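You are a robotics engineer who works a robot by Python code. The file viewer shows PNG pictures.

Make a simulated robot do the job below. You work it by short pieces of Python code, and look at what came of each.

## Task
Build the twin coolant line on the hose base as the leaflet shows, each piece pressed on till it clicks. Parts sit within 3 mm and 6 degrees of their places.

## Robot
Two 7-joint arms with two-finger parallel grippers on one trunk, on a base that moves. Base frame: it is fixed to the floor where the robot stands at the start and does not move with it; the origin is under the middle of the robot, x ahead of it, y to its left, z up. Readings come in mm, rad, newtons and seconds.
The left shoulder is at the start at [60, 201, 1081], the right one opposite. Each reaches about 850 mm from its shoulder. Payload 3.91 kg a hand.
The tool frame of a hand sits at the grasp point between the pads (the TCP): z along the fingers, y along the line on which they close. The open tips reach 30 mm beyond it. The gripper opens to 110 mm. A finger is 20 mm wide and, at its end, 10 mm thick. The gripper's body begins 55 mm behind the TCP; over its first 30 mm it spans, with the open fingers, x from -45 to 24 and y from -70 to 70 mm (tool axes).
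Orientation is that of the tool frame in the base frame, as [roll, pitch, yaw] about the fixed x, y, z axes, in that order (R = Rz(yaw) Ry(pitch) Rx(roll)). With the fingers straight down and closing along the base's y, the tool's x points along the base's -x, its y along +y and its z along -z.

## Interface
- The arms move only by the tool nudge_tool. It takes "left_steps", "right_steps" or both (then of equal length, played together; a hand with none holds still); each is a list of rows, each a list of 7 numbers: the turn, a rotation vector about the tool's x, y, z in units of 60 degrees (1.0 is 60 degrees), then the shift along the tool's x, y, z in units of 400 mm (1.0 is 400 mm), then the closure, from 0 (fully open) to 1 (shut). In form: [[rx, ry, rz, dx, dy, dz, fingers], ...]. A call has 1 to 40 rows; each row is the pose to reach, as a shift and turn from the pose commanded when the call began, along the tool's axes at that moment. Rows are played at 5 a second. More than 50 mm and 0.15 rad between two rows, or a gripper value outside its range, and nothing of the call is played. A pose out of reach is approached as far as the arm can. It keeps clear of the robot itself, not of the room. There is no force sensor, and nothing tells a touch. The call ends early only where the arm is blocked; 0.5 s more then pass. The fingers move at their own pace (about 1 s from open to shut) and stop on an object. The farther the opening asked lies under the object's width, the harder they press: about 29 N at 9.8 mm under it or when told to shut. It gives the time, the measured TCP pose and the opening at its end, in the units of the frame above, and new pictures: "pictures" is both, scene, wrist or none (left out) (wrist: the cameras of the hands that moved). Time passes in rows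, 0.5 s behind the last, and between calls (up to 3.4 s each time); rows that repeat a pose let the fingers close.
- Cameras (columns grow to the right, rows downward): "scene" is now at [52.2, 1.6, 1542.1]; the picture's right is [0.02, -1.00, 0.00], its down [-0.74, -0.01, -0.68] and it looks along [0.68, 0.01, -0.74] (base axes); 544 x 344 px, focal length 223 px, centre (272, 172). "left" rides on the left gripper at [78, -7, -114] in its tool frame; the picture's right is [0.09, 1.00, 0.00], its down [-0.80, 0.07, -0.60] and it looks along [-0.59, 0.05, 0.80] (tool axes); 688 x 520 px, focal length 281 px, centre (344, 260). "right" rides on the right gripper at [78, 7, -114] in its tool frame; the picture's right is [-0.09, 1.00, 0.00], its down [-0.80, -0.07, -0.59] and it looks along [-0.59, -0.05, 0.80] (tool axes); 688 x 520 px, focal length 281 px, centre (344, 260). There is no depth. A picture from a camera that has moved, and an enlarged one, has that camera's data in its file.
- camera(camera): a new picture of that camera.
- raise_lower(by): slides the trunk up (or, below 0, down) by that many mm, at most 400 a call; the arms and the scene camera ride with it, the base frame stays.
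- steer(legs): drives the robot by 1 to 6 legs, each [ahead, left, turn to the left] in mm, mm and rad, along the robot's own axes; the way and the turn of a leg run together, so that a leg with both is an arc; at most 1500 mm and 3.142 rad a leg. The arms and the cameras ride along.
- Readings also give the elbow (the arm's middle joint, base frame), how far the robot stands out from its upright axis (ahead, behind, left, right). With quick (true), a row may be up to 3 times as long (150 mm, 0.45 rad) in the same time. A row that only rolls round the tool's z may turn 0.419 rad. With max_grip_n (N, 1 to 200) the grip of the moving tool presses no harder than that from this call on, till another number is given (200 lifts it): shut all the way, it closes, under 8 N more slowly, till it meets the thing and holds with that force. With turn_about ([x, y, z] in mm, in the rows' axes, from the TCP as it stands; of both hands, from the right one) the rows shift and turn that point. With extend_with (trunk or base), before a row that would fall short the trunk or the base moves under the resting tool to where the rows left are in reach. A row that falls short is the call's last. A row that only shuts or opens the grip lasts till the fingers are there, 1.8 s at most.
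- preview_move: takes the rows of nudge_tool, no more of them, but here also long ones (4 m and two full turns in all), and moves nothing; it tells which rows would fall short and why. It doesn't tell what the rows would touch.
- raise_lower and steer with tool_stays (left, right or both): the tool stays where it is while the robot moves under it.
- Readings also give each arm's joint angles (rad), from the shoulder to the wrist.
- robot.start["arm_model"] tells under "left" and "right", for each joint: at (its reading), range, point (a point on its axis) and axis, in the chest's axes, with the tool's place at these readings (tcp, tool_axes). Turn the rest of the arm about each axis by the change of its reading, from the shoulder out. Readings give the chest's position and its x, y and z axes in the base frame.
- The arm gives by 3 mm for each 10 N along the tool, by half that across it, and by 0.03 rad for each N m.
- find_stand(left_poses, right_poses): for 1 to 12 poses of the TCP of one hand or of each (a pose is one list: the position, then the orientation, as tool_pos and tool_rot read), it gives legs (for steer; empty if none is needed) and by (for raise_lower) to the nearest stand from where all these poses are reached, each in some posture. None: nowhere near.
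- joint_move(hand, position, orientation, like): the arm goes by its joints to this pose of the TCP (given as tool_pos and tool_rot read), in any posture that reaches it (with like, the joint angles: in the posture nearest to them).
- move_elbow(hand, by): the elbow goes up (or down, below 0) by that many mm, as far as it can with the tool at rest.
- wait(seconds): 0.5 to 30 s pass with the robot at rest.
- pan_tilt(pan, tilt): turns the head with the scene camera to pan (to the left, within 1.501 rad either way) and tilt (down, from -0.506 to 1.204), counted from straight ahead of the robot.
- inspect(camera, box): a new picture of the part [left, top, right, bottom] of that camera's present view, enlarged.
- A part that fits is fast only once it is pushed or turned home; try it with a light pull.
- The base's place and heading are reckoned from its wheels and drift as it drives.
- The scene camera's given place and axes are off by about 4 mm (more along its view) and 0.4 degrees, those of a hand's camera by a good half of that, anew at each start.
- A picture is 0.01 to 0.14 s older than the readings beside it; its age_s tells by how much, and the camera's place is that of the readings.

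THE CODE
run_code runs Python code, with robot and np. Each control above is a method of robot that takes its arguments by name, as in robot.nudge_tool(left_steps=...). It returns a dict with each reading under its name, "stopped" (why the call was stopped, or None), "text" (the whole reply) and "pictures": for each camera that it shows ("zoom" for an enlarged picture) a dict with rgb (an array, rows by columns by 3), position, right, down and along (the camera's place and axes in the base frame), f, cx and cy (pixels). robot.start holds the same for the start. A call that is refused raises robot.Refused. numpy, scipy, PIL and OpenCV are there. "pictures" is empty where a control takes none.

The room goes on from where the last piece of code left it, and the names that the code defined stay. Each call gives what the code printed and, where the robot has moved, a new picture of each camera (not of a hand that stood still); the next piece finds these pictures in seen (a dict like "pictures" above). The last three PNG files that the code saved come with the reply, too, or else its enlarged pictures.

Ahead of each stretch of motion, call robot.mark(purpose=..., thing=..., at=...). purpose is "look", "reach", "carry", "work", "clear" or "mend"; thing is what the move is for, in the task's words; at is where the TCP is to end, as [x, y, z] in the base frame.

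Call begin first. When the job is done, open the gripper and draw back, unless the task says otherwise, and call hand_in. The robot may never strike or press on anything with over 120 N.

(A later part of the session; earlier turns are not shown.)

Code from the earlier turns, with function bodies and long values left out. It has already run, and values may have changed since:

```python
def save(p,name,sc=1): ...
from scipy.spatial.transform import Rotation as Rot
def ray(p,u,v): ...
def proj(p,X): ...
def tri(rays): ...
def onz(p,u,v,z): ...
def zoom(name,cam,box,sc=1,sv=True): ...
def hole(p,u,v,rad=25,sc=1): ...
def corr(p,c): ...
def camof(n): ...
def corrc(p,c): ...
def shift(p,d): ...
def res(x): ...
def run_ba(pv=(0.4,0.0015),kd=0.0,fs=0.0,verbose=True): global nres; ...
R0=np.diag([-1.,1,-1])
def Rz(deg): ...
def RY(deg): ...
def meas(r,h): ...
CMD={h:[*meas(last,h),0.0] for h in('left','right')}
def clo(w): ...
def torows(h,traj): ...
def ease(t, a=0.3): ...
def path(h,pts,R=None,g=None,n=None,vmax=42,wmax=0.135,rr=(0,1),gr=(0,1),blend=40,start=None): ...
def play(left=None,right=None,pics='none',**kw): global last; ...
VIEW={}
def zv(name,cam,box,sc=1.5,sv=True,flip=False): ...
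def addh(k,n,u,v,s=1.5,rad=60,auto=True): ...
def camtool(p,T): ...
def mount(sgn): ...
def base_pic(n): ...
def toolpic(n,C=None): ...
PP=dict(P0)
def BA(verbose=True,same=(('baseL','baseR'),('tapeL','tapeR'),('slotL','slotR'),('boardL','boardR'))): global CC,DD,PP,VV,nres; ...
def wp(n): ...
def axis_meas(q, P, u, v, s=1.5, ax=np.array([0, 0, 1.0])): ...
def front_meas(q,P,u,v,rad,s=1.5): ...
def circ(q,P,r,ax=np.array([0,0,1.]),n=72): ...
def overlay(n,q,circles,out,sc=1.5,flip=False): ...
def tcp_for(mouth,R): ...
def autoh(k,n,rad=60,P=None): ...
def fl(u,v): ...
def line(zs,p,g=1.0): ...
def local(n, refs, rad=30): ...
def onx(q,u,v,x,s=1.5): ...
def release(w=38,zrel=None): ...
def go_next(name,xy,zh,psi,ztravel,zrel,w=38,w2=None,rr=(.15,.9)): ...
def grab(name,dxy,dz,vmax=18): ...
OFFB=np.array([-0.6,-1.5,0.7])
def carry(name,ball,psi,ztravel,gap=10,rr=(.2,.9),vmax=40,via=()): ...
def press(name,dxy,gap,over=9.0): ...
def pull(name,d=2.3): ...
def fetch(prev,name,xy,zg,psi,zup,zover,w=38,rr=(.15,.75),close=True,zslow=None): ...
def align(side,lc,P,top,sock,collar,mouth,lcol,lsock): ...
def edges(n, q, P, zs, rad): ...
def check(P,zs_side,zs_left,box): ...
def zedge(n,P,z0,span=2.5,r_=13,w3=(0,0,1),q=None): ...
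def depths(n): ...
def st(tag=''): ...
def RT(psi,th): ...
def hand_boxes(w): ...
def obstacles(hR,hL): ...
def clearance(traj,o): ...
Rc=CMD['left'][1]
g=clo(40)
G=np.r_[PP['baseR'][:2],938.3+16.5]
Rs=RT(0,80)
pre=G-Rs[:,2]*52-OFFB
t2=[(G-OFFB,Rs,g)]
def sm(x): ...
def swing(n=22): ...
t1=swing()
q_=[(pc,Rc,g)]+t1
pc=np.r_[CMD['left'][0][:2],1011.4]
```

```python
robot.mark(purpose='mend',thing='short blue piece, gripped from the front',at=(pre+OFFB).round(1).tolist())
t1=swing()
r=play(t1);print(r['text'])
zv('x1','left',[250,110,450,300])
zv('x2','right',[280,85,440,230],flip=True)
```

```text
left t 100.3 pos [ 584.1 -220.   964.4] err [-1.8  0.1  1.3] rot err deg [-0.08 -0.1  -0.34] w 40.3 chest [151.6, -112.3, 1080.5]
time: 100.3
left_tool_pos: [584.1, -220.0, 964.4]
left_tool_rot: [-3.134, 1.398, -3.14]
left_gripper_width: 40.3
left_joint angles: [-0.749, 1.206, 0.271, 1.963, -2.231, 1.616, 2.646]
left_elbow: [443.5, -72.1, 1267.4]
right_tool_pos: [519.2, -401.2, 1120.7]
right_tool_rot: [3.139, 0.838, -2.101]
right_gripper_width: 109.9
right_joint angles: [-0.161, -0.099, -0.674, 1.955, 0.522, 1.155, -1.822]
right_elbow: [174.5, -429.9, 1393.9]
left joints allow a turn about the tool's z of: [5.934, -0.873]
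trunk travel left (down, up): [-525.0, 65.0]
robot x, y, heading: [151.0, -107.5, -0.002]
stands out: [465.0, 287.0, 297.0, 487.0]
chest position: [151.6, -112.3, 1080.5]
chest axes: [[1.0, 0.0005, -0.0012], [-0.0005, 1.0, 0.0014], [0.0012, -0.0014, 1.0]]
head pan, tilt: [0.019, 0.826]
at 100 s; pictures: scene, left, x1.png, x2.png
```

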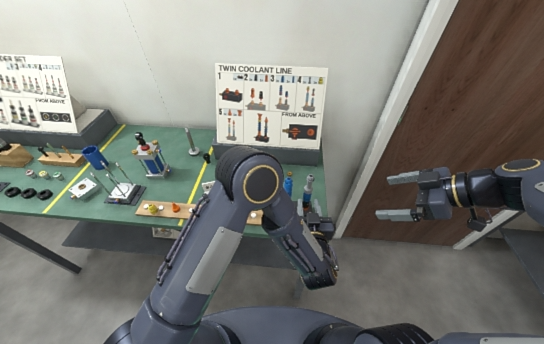

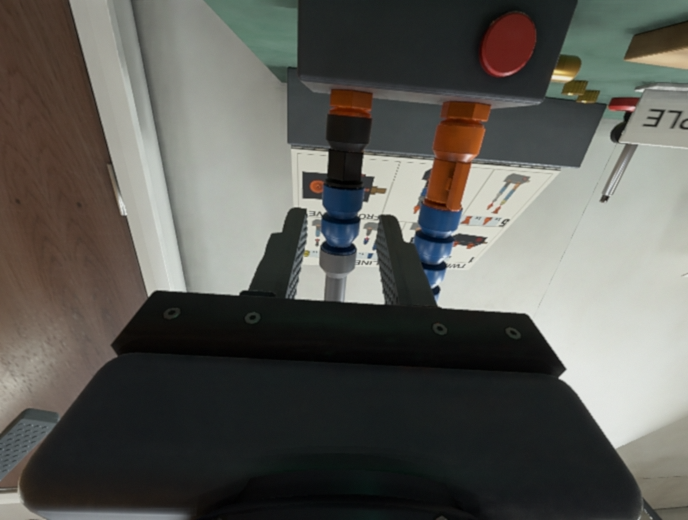

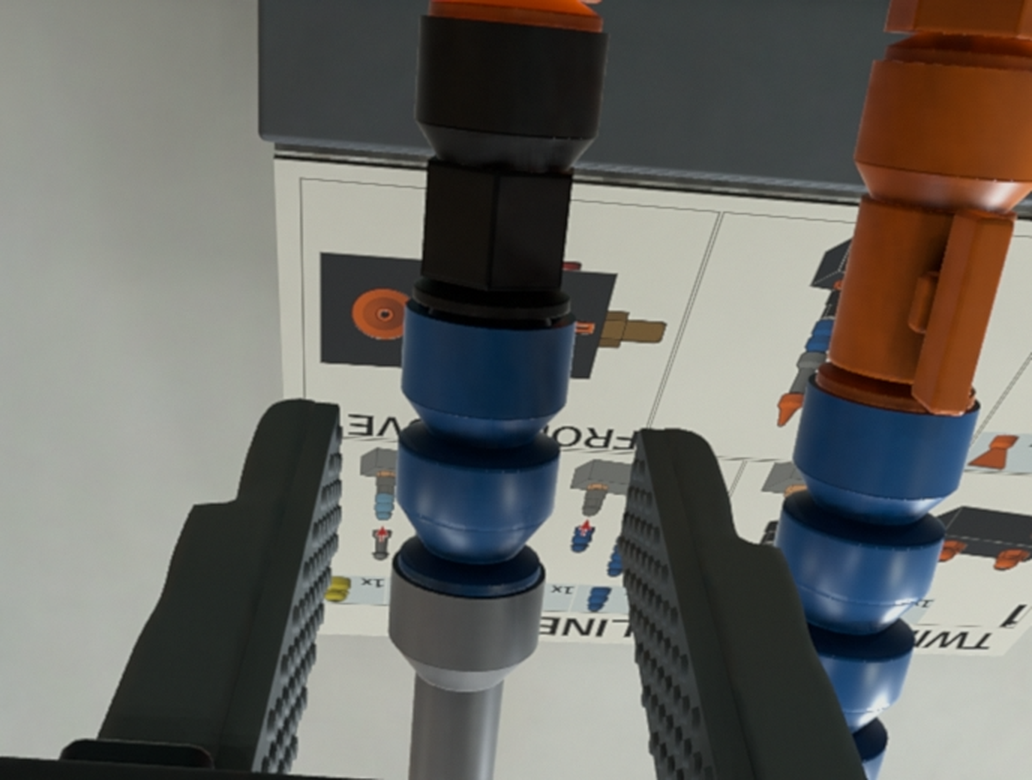

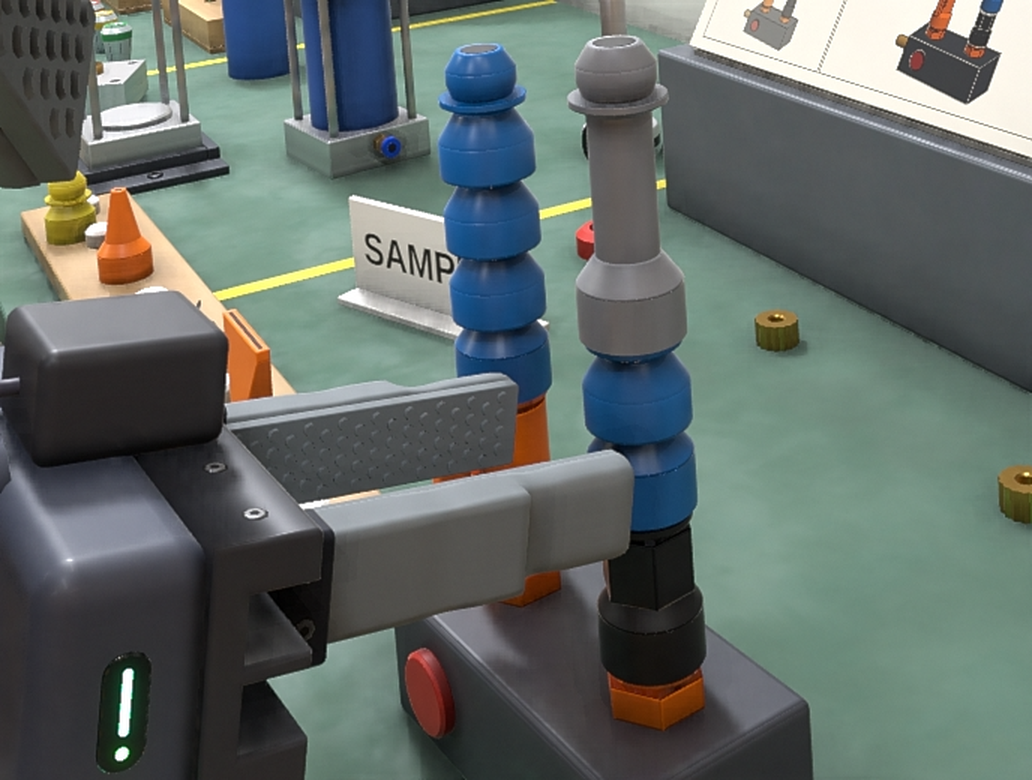

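```python
def worldpic(n):
    t,R=VIEW[n][2];q=dict(toolpic(n));q['position']=t+R@q['position']
    for k in('right','down','along'): q[k]=R@q[k]
    return q
q=worldpic('x1');t,R=VIEW['x1'][2]
e=edges('x1',q,PP['baseR'],[-6,32,51,76],[13]*4);print(e)
print('short in tool',R.T@(np.r_[PP['baseR'][0],PP['baseR'][1]-e[1:3,3].mean(),956]-t))
print('mouth z',front_meas(q,PP['baseR'],490,327,13),'black mouth',front_meas(q,PP['baseR'],510,20,13))
```

```text
[[-6.   -0.58 -0.84 -0.71]
 [32.   -1.17 -0.55 -0.86]
 [51.   -0.86 -0.74 -0.8 ]
 [76.   -0.87 -0.64 -0.76]]
short in tool [-0.7324 -0.4076 53.0558]
mouth z 26.9 black mouth -12.3
at 100 s; pictures: none, as the robot has not moved
```

```python
p,Rs,_=CMD['left'];c=p+R@np.array([-0.7,-0.4,53.0])
robot.mark(purpose='mend',thing='short blue piece, gripped from the front',at=(c+[-1,0,1.2]).round(1).tolist())
t=path('left',[c],vmax=13);t+=[t[-1],(t[-1][0],t[-1][1],1.0)]
r=play(t)
zv('x3','left',[250,70,450,290])
zv('x4','right',[280,85,440,230],flip=True)
print(edges('x3',worldpic('x3'),PP['baseR'],[-6,29],[13]*2))
print(edges('x4',wp('x4'),PP['baseR'],[-6,76],[13]*2))
```

```text
left t 102.7 pos [ 636.2 -222.   955.9] err [-2.  -1.2  1.2] rot err deg [ 0.08  0.01 -0.35] w 25.5 chest [151.8, -112.3, 1080.5]
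[[-6.    0.57  0.57  0.57]
 [29.    0.64  0.56  0.6 ]]
[[-6.   -0.69 -0.64 -0.66]
 [76.   -0.68 -0.53 -0.61]]
at 103 s; pictures: scene, left, x3.png, x4.png
```

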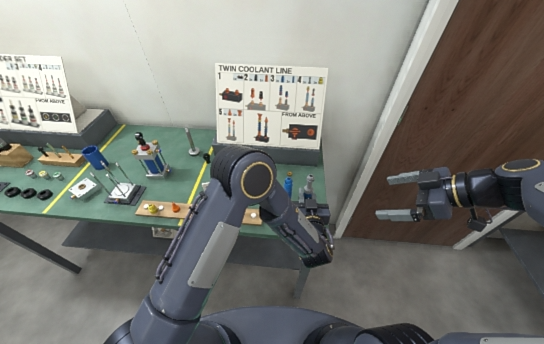

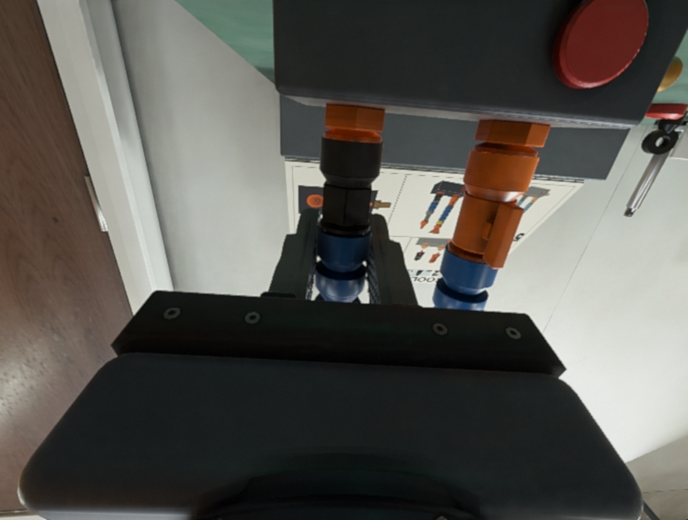

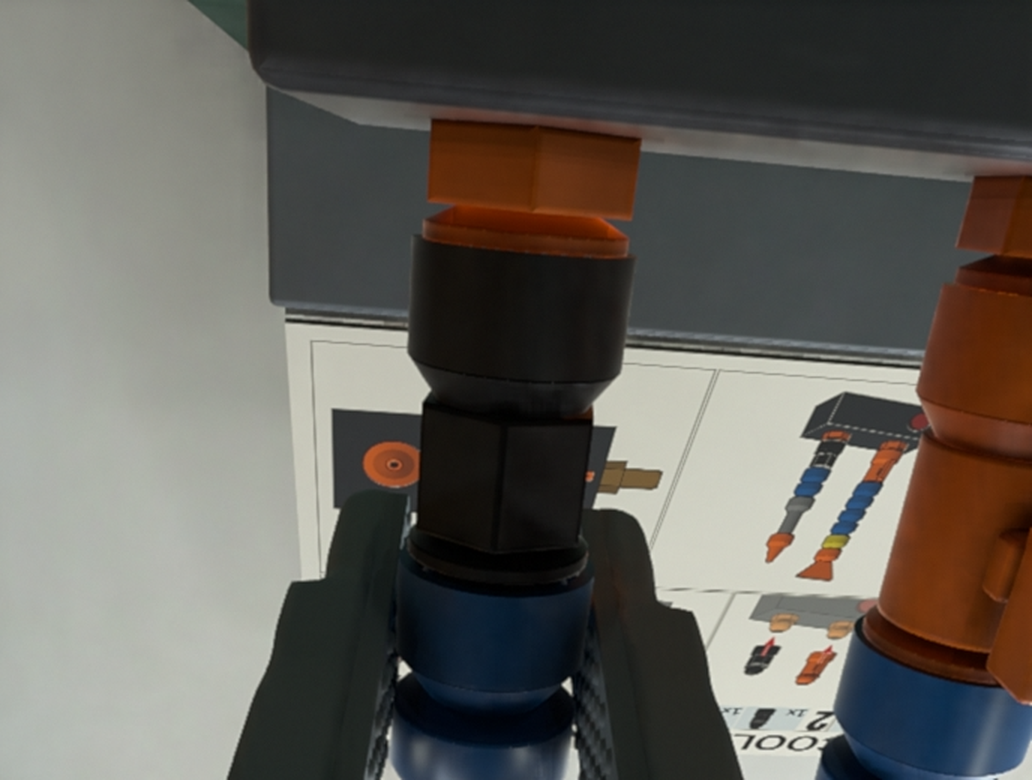

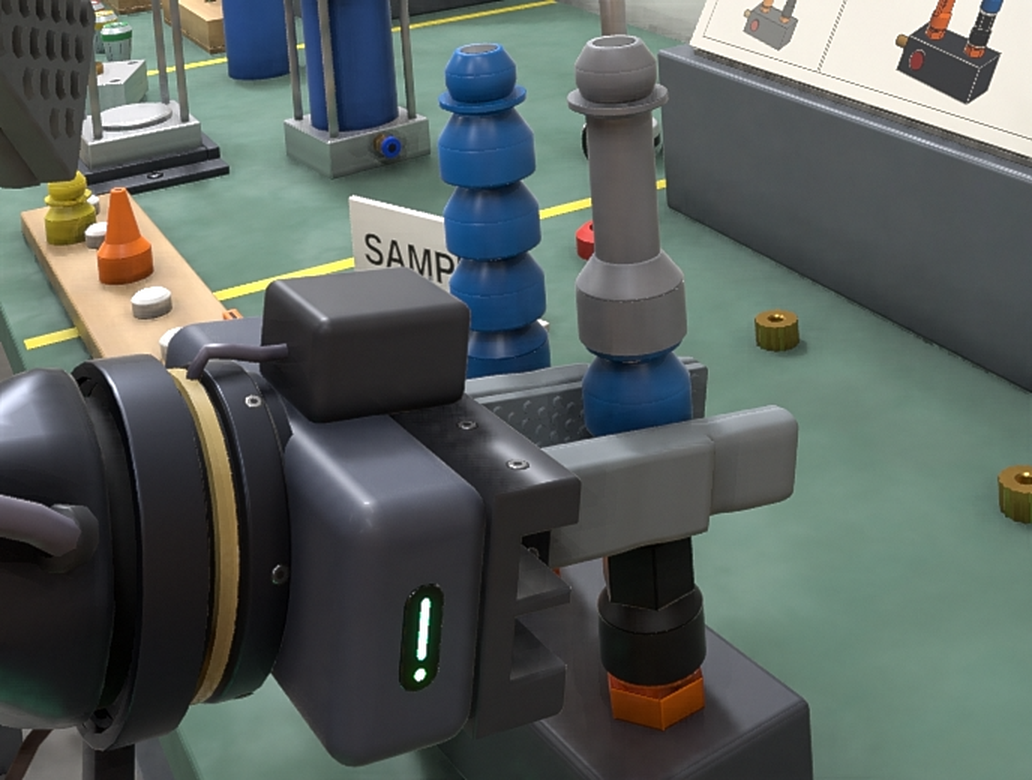

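```python
pg,Rs,_=CMD['left']
robot.mark(purpose='mend',thing='short blue piece, lifted clear and pressed on till it clicks',at=[636.2,-222,954.5])
def sidepath(dzs): return [(pg+[0.166*max(0,-1.4-dz),0,dz],Rs,1.0) for dz in dzs]
r=play(sidepath([4,11,18,21,18,12,7,3,0,-2,-3.6,-5,-6]))
zv('x3','left',[250,70,450,290])
zv('x4','right',[280,85,440,230],flip=True)
def gz(n): return round(zedge(n,PP['baseR'],69.5,3.5,w3=(1,0,0))-zedge(n,PP['baseR'],-12.7,1.5,w3=(-1,0,0)),2)
print(gz('x2'),gz('x4'))
```

```text
left t 105.5 pos [ 637.8 -220.8  954.3] err [-1.2 -0.   5.6] rot err deg [-0.01  0.02 -0.35] w 25.2 chest [150.7, -112.7, 1080.8]
82.08 80.83
at 106 s; pictures: scene, x3.png, x4.png
```

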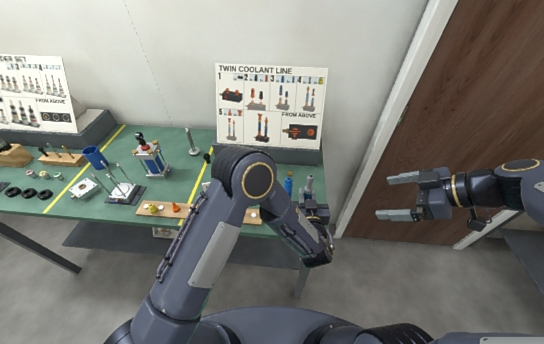

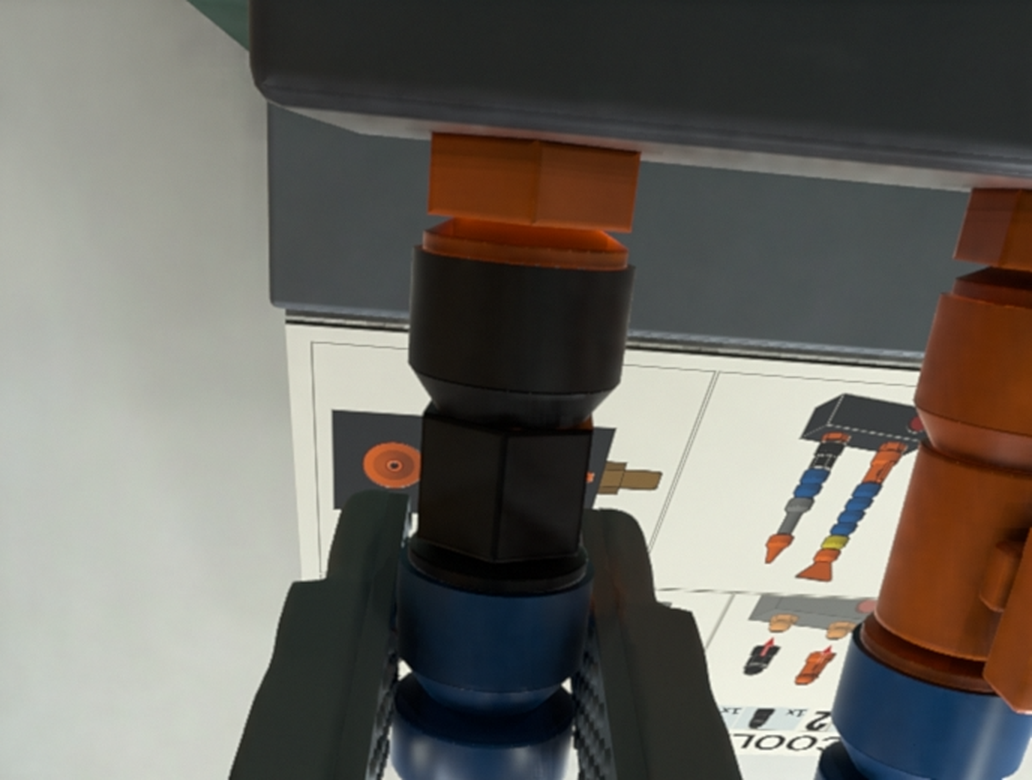

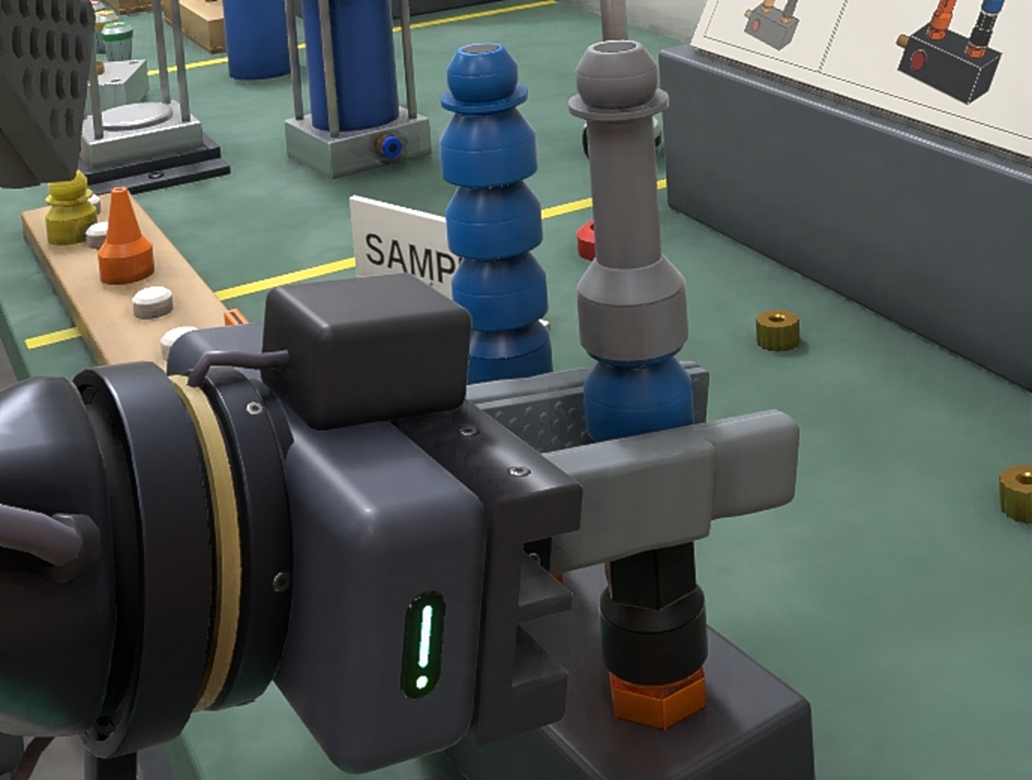

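```python
robot.mark(purpose='work',thing='short blue piece, light pull to check the click',at=[636.2,-222,954.5])
r=play(sidepath([-4.2,-2.4,-1.1,-0.45]))
zv('x3','left',[250,70,450,290])
zv('x4','right',[280,85,440,230],flip=True)
print(gz('x2'),gz('x4'))
```

```text
left t 106.5 pos [ 637.9 -220.8  954.3] err [-0.3 -0.   0. ] rot err deg [ 0.05  0.01 -0.29] w 25.2 chest [153.0, -112.4, 1080.5]
82.08 80.86
at 107 s; pictures: scene, x3.png, x4.png
```

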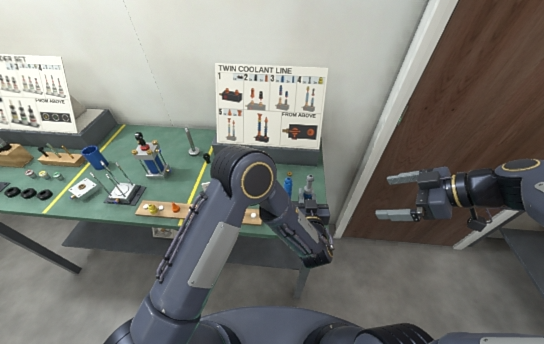

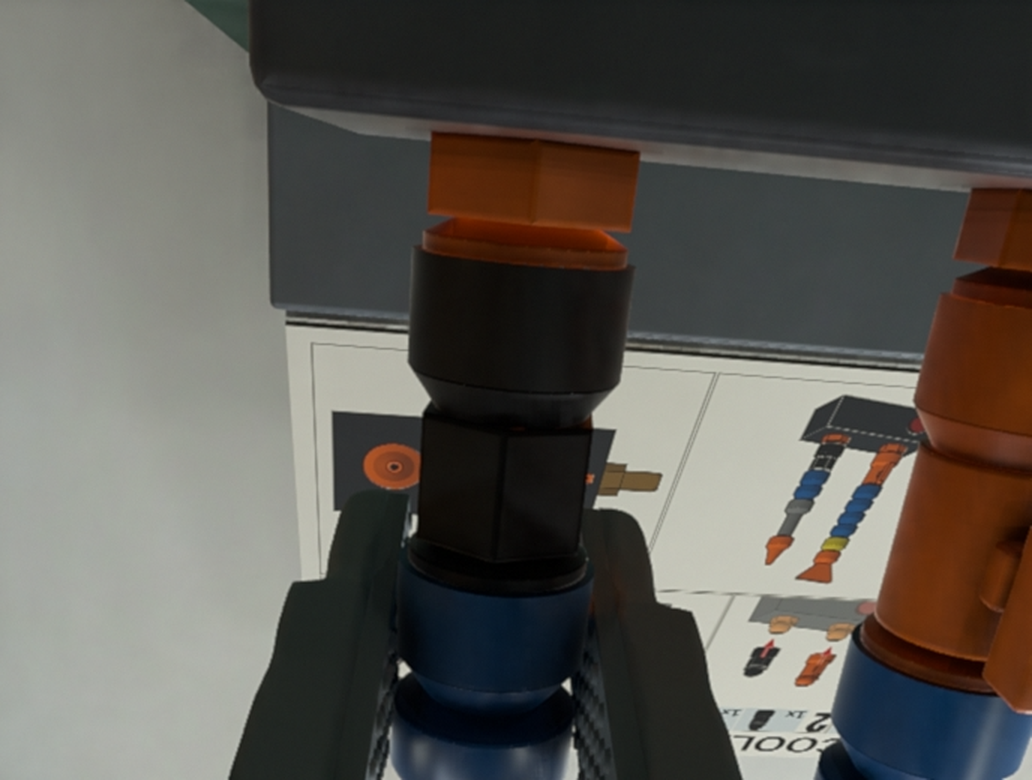

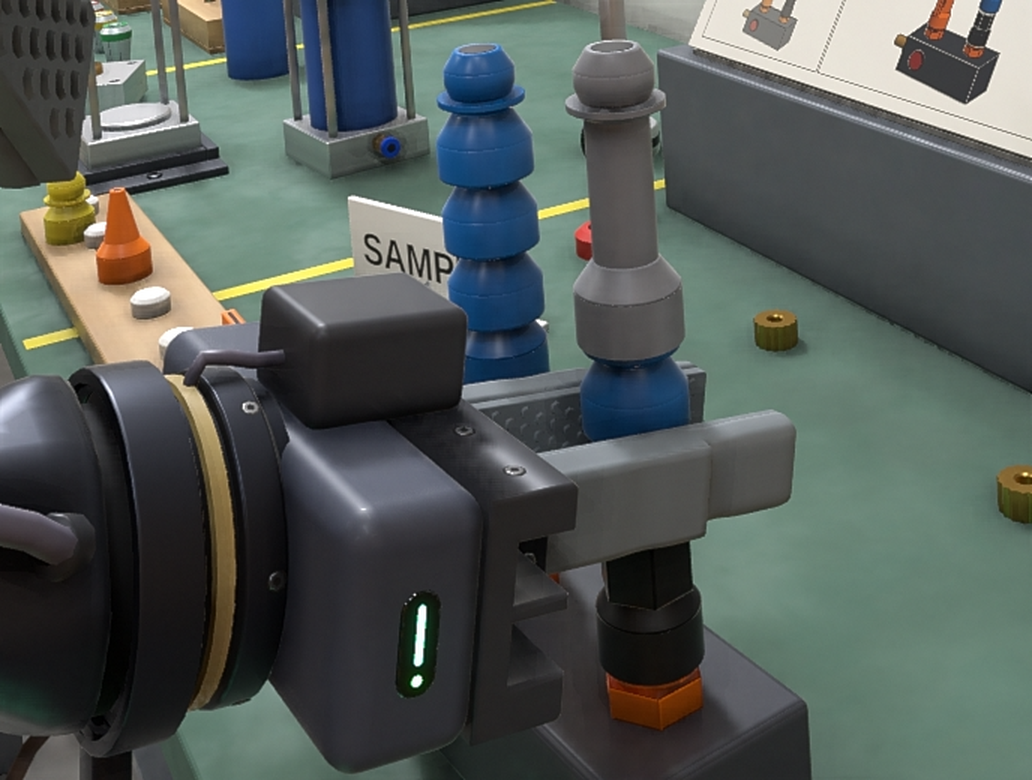

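```python
pr=pg+[0,0,-1.4];g=clo(38)
OFF=np.array([-0.6,0.0,1.1])
cy=np.r_[PP['yellow'][:2],894.0]-OFF
tp=path('left',[pr-Rs[:,2]*66,[560,-120,1005],[cy[0],cy[1],990],np.r_[cy[:2],945]],Rs,g,n=29,blend=30,start=[pr,Rs,g])
t1=[]
for i,(p,_,gg) in enumerate(tp):
    s=(i+1)/len(tp);t1.append((p,RT(-75*float(ease((s-0.36)/0.52,0.25)),80*(1-float(ease((s-0.22)/0.58,0.25)))),gg))
t1+=[(np.r_[cy[:2],z],RY(-75),g) for z in cy[2]+np.array([42,29,17,8,2.5,0,0])]+[(cy,RY(-75),1.0)]
q_=[(pr,Rs,g)]+t1;print(len(t1),max(Rot.from_matrix(a[1].T@b[1]).magnitude() for a,b in zip(q_,q_[1:])),[round(np.linalg.norm(a[0]-b[0])) for a,b in zip(q_,q_[1:])])
o=obstacles(1054,1043)
def cyl(P,r_,z0,z1): return np.array([[P[0]+r_*np.cos(b),P[1]+r_*np.sin(b),z] for z in np.arange(z0,z1+.1,4) for b in np.linspace(0,6.28,16)])
o['pegs']=np.r_[cyl(PP['peg'],9.5,861,869),cyl(PP['long'],9.5,861,869)];o['round']=cyl(PP['round'],13,862,907);o['flat']=cyl([620,13],22,862,914);o['rods']=np.r_[cyl([677.6,432.6],4,880,1010),cyl([729,426],4,880,1010)]
for k,v in clearance(t1,o).items(): print(k,v.min(),v.argmin())
print(robot.preview_move(left_steps=torows('left',t1))['text'])
```

```text
37 0.1601008652078891 [2, 5, 9, 13, 16, 20, 23, 27, 31, 31, 31, 32, 32, 32, 32, 32, 32, 32, 32, 32, 31, 27, 24, 20, 16, 13, 9, 5, 2, 10, 13, 12, 9, 6, 2, 0, 0]
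R 5 0
L 15 0
handle 22 6
table 48 0
rhand 107 5
pegs 5 36
round 45 34
flat 56 14
rods 57 31
every row is in reach
at 107 s; pictures: scene
```

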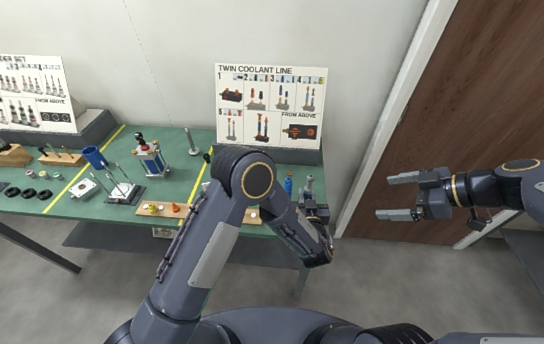

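```python
t1=[]
for i,(p,_,gg) in enumerate(tp):
    s=(i+1)/len(tp);t1.append((p,RT(-75*float(ease((s-0.33)/0.62,0.22)),80*(1-float(ease((s-0.2)/0.64,0.22)))),gg))
t1+=[(np.r_[cy[:2],z],RY(-75),g) for z in cy[2]+np.array([42,29,17,8,2.5,0,0])]+[(cy,RY(-75),1.0)]
t1[-9]=(np.r_[cy[:2],cy[2]+55],RY(-75),g) if False else t1[-9]
q_=[(pr,Rs,g)]+t1;mx=max(Rot.from_matrix(a[1].T@b[1]).magnitude() for a,b in zip(q_,q_[1:]));print(mx,{k:v.min() for k,v in clearance(t1,o).items()})
assert mx<0.149
robot.mark(purpose='clear',thing='short blue piece',at=(pr-Rs[:,2]*66).round(1).tolist())
play([(pr,Rs,1.0),(pr,Rs,g)])
zv('x3','left',[250,70,450,290]);zv('x4','right',[280,85,440,230],sv=False);d=gz('x4');print(d);assert d<81.3
robot.mark(purpose='reach',thing='yellow piece',at=(cy+OFF).round(1).tolist())
r=play(t1);print(r['left_joint angles'])
zv('y1','left',[255,165,445,309])
zv('y2','right',[280,85,440,230],flip=True)
```

```text
0.13419144410405823 {'R': np.int64(5), 'L': np.int64(15), 'handle': np.int64(22), 'table': np.int64(48), 'rhand': np.int64(107), 'pegs': np.int64(5), 'round': np.int64(45), 'flat': np.int64(56), 'rods': np.int64(57)}
left t 107.6 pos [ 637.5 -219.7  954.2] err [-0.7  1.1  0.9] rot err deg [ 0.1   0.07 -0.18] w 38.6 chest [152.9, -112.1, 1080.7]
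80.95
left t 117.2 pos [629.5 314.  893.9] err [-1.3 -0.2  1. ] rot err deg [-0.2   0.1  -0.03] w 24.8 chest [152.6, -110.0, 1081.0]
[0.791, 0.712, 0.518, 1.504, -0.794, 1.004, -1.271]
at 117 s; pictures: scene, left, x3.png, y1.png, y2.png
```

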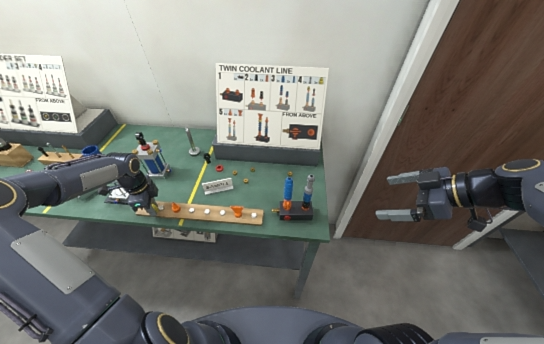

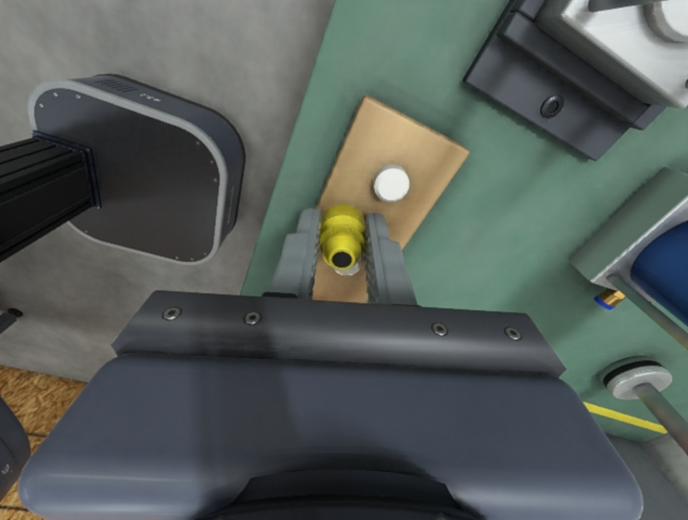

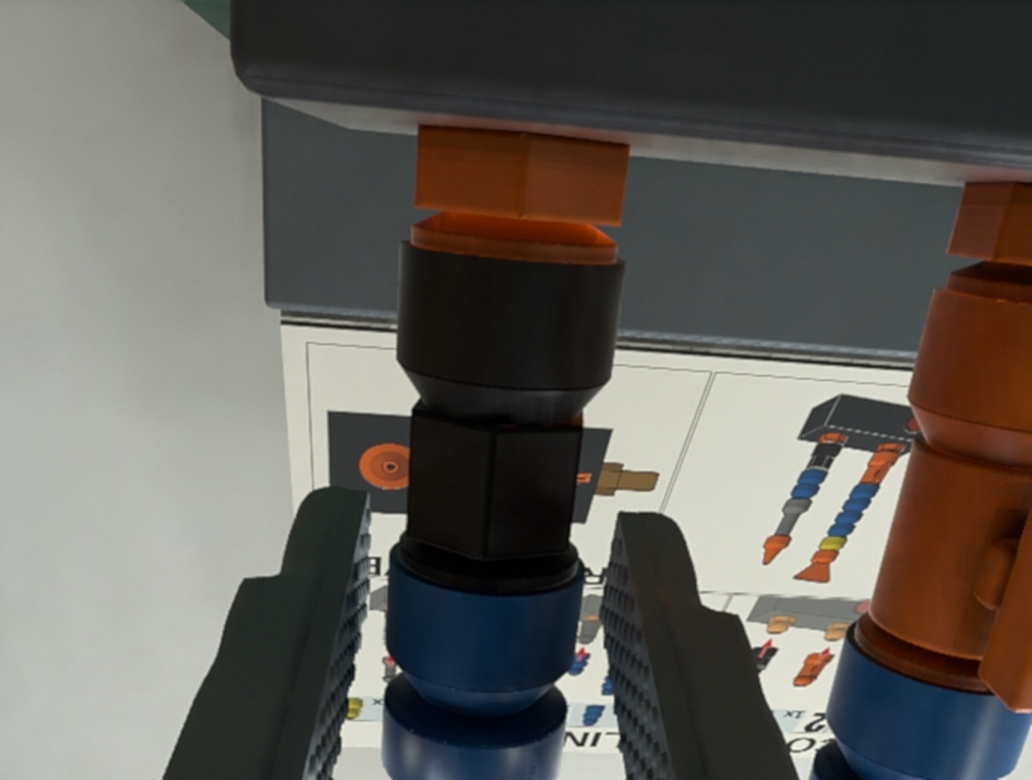

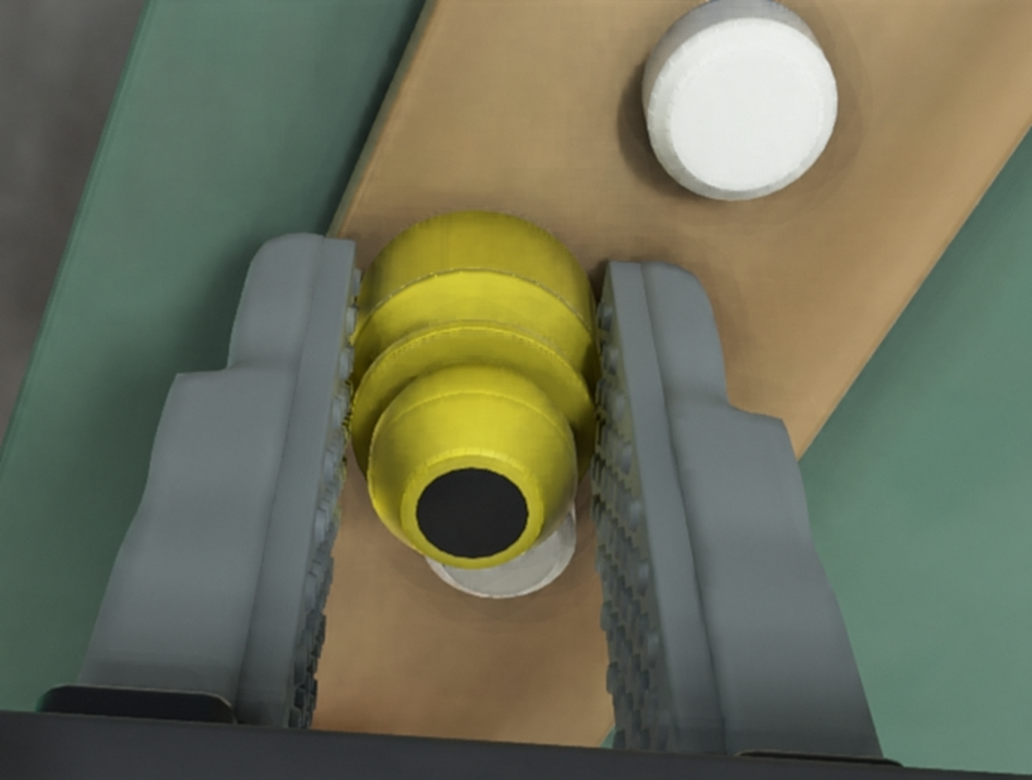

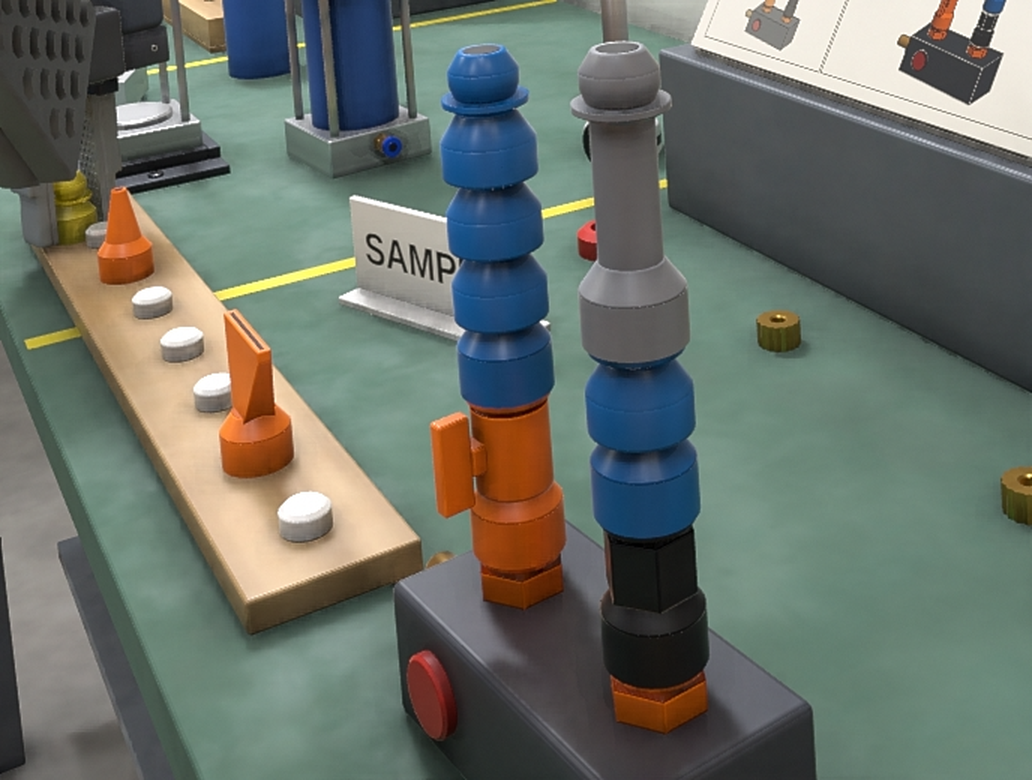

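```python
q=toolpic('y1');t,R=VIEW['y1'][2];zb=32.9
pts=[onz(q,u/1.5,v/1.5,zb-h) for u,v,h in[(478,210,0),(478,269,13),(472,512,36.6)]];print(np.round(pts,1))
hold=np.array([pts[1][0]-13+0.3,0.0,zb]);print(hold)
q=wp('y2');print(edges('y2',q,PP['baseL'],[-6,40,58,78,98],[13]*5)[:,3],edges('y2',q,PP['baseR'],[-6,32,50,75],[13]*4)[:,3])
print('tops',axis_meas(q,PP['baseL'],*fl(482,49)),axis_meas(q,PP['baseR'],*fl(617,47)),depths('y2'))
topL=PP['baseL']+[0,0,129.4];topR=PP['baseR']+[0,0,140]
OFFB=np.array([-0.6,-0.6,1.4])
r=carry('yellow piece',topL,-75,(965,1108),via=[[634,-60,1104]])
zv('z1','left',[290,150,400,260])
zv('z2','right',[325,185,400,255],flip=True)
zv('z3','scene',[262,150,322,200],2)
```

```text
[[12.6 -0.8 32.9]
 [12.4 -0.8 19.9]
 [ 0.1 -0.2 -3.7]]
[-0.3352  0.     32.9   ]
[-0.34 -0.46 -0.53 -0.68 -0.79] [-0.3  -0.25 -0.31 -0.23]
tops (np.float64(129.0), np.float64(-0.7)) (np.float64(139.9), np.float64(-0.3)) [ 24.68 -13.21  33.05   0.41  37.89  -8.37]
21
left t 122.3 pos [ 635.8 -156.1 1086.6] err [-0.   0.5  2.2] rot err deg [-0.01  0.03 -0.09] w 24.8 chest [153.4, -109.5, 1078.7]
at 122 s; pictures: scene, left, z1.png, z2.png, z3.png
```

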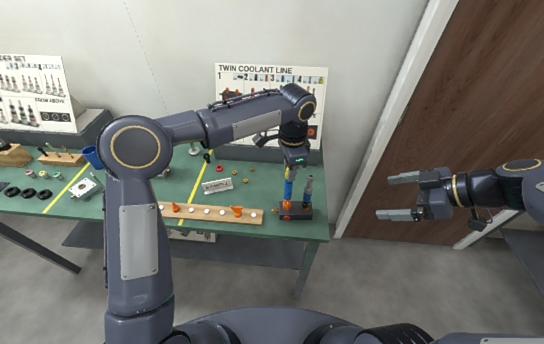

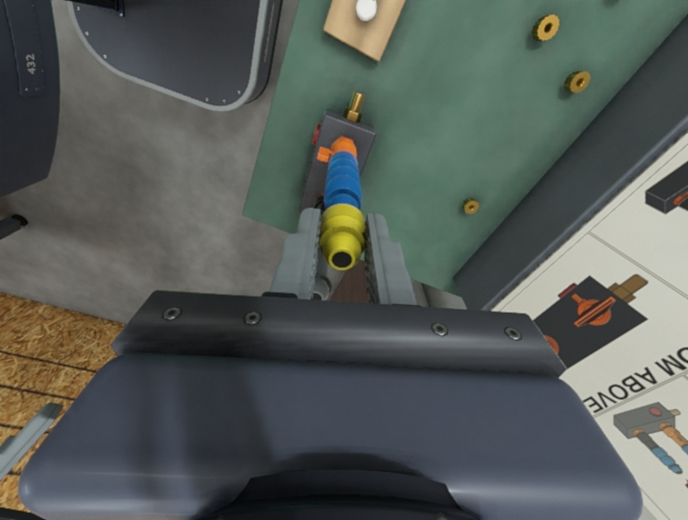

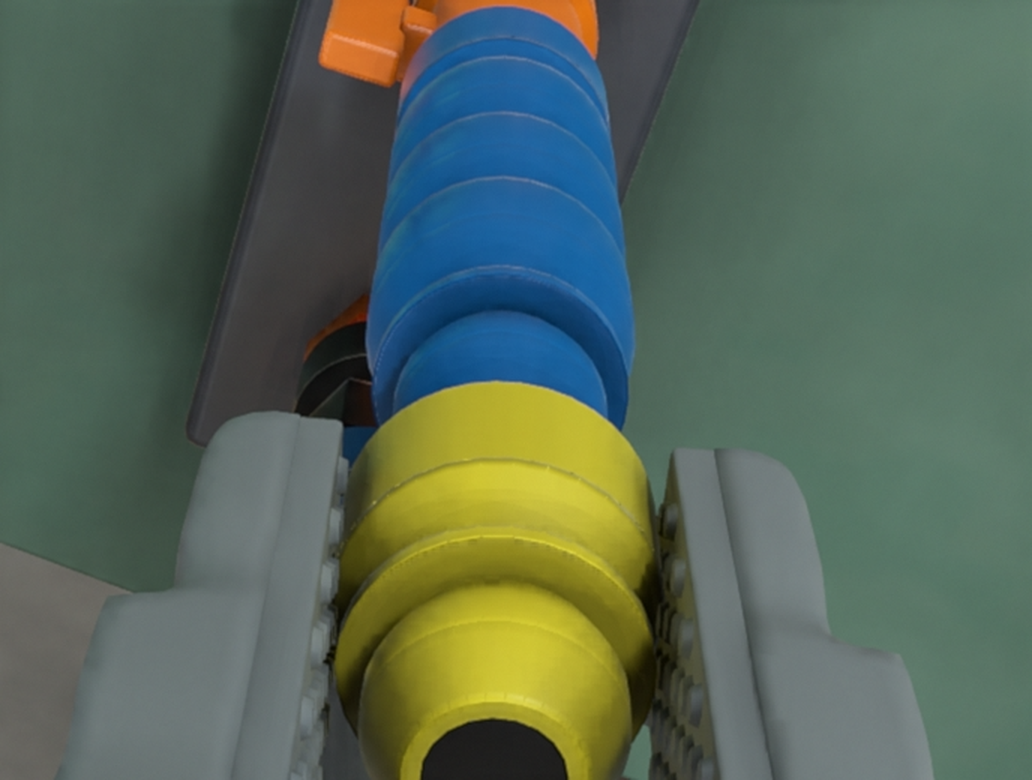

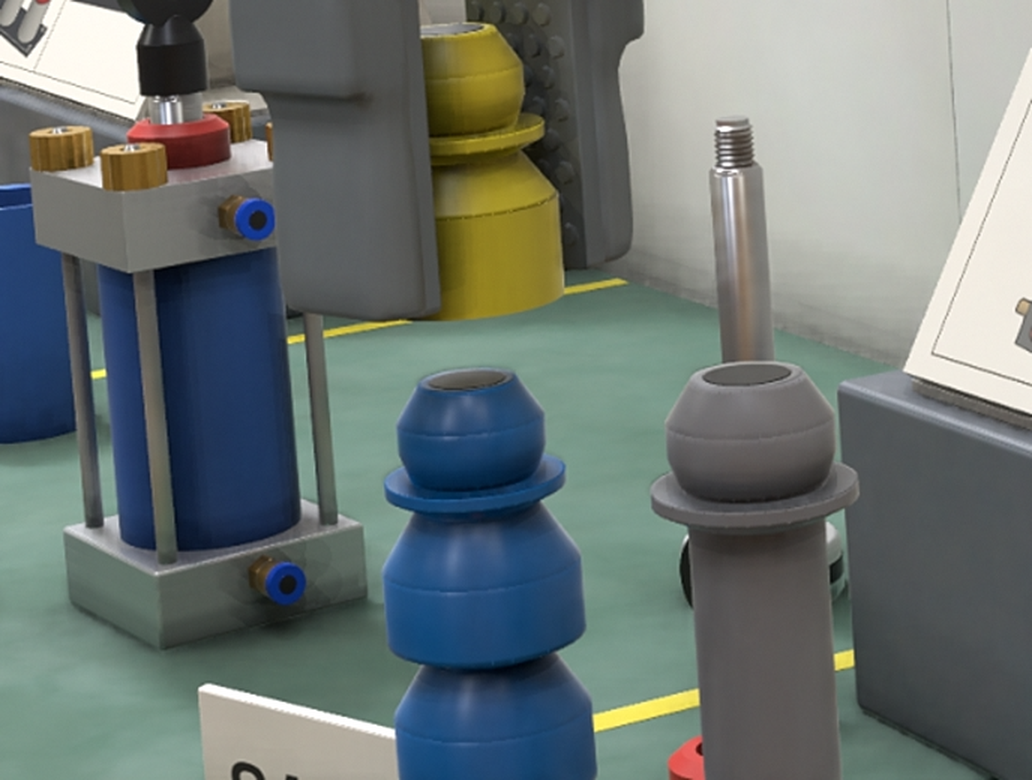

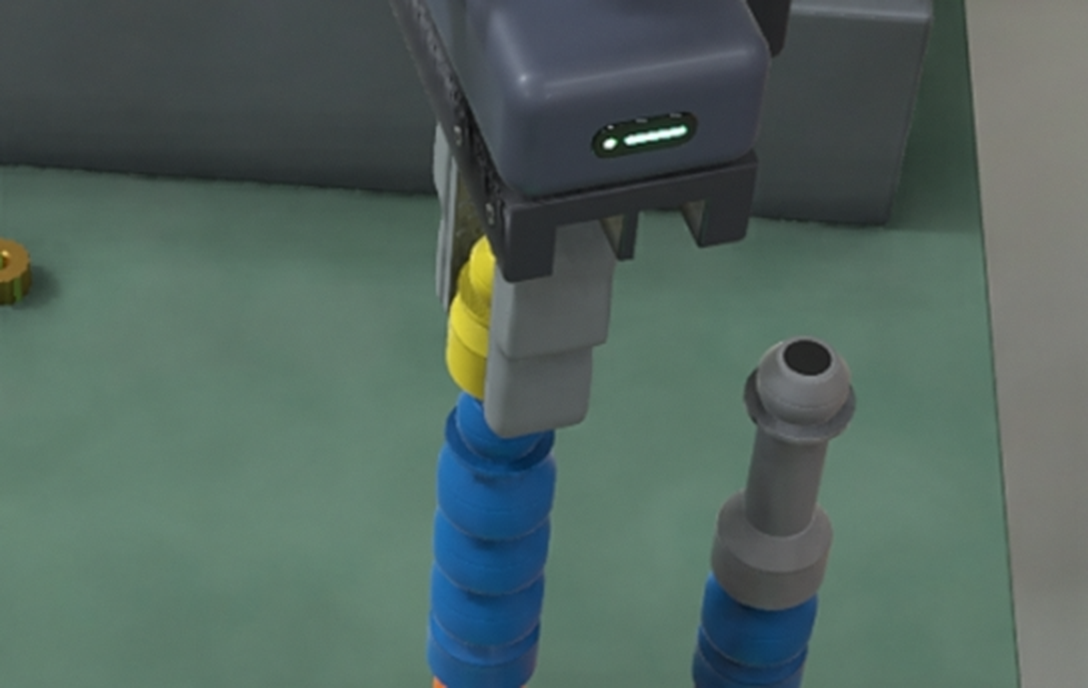

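```python
def lat(q,P): d=(P-q['position'])[:2];d/=np.linalg.norm(d);return np.array([d[1],-d[0]])
P=topL
e1=edges('z2',wp('z2'),P,[-31,-29,15,18,21],[13]*5);print('side\n',e1,lat(wp('z2'),P))
e2=edges('z3',wp('z3'),P,[-31,-29,15,18],[13]*4);print('scene\n',e2,lat(wp('z3'),P))
qw=worldpic('z1');e3=edges('z1',qw,P,[-31,-29],[13]*2);print('left\n',e3,lat(qw,P))
q=toolpic('z1');t,R=VIEW['z1'][2];Pt=R.T@(P-t)
print('collar edges',[np.array(axis_meas(q,Pt,*p)).tolist() for p in[(373,392),(628,398)]],'Pt',Pt)
print('piece edges',[np.array(axis_meas(q,hold,*p)).tolist() for p in[(336,668),(655,672)]])
qs=wp('z2');zt=axis_meas(qs,P,*fl(467,379))[0];zm=front_meas(qs,P,*fl(468,320),13);print('top',zt,'mouth',zm,'gap',zm-zt)
print('front collar',onz(q,500/1.5,266/1.5,hold[2]+zm-zt+13.2),'front mouth',onz(q,500/1.5,381/1.5,hold[2]))
```

```text
side
 [[-31.    -1.7   -1.58  -1.64]
 [-29.    -1.65  -1.6   -1.63]
 [ 15.     1.21  -1.06   0.08]
 [ 18.     0.98  -1.08  -0.05]
 [ 21.    -0.12  -1.07  -0.6 ]] [ 0.8799 -0.4752]
scene
 [[-31.    -1.05  -0.75  -0.9 ]
 [-29.    -1.07  -0.77  -0.92]
 [ 15.    -0.83   1.26   0.21]
 [ 18.    -0.85   1.14   0.15]] [-0.1058 -0.9944]
left
 [[-31.    -1.52  -0.34  -0.93]
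 [-29.    -1.39  -0.4   -0.89]] [-0.9478 -0.319 ]
collar edges [[12.7, -11.0], [11.3, 13.0]] Pt [-1.2322 -0.8254 43.7111]
piece edges [[-25.1, -12.0], [-25.2, 11.7]]
top 0.3 mouth 10.9 gap 10.6
front collar [12.6742 -1.0458 56.7   ] front mouth [12.5824 -0.9576 32.9   ]
at 122 s; pictures: none, as the robot has not moved
```

```python
zh=CMD['left'][0][2]
r=press('yellow piece',[-0.05,0.75],10.6,over=8.5)
zv('z4','left',[290,150,400,260])
zv('z5','right',[315,175,410,245],flip=True)
zv('z6','right',[280,85,440,245],flip=True)
print(zh,depths('z6'))
```

```text
left t 124.7 pos [ 634.3 -156.7 1062.7] err [-1.5 -0.9 10.4] rot err deg [-0.38 -0.14 -0.21] w 24.8 chest [151.7, -111.0, 1081.2]
1084.3894010709585 [ 25.56 -12.14  33.84   1.25  37.7   -8.28]
at 125 s; pictures: scene, left, z4.png, z5.png, z6.png
```

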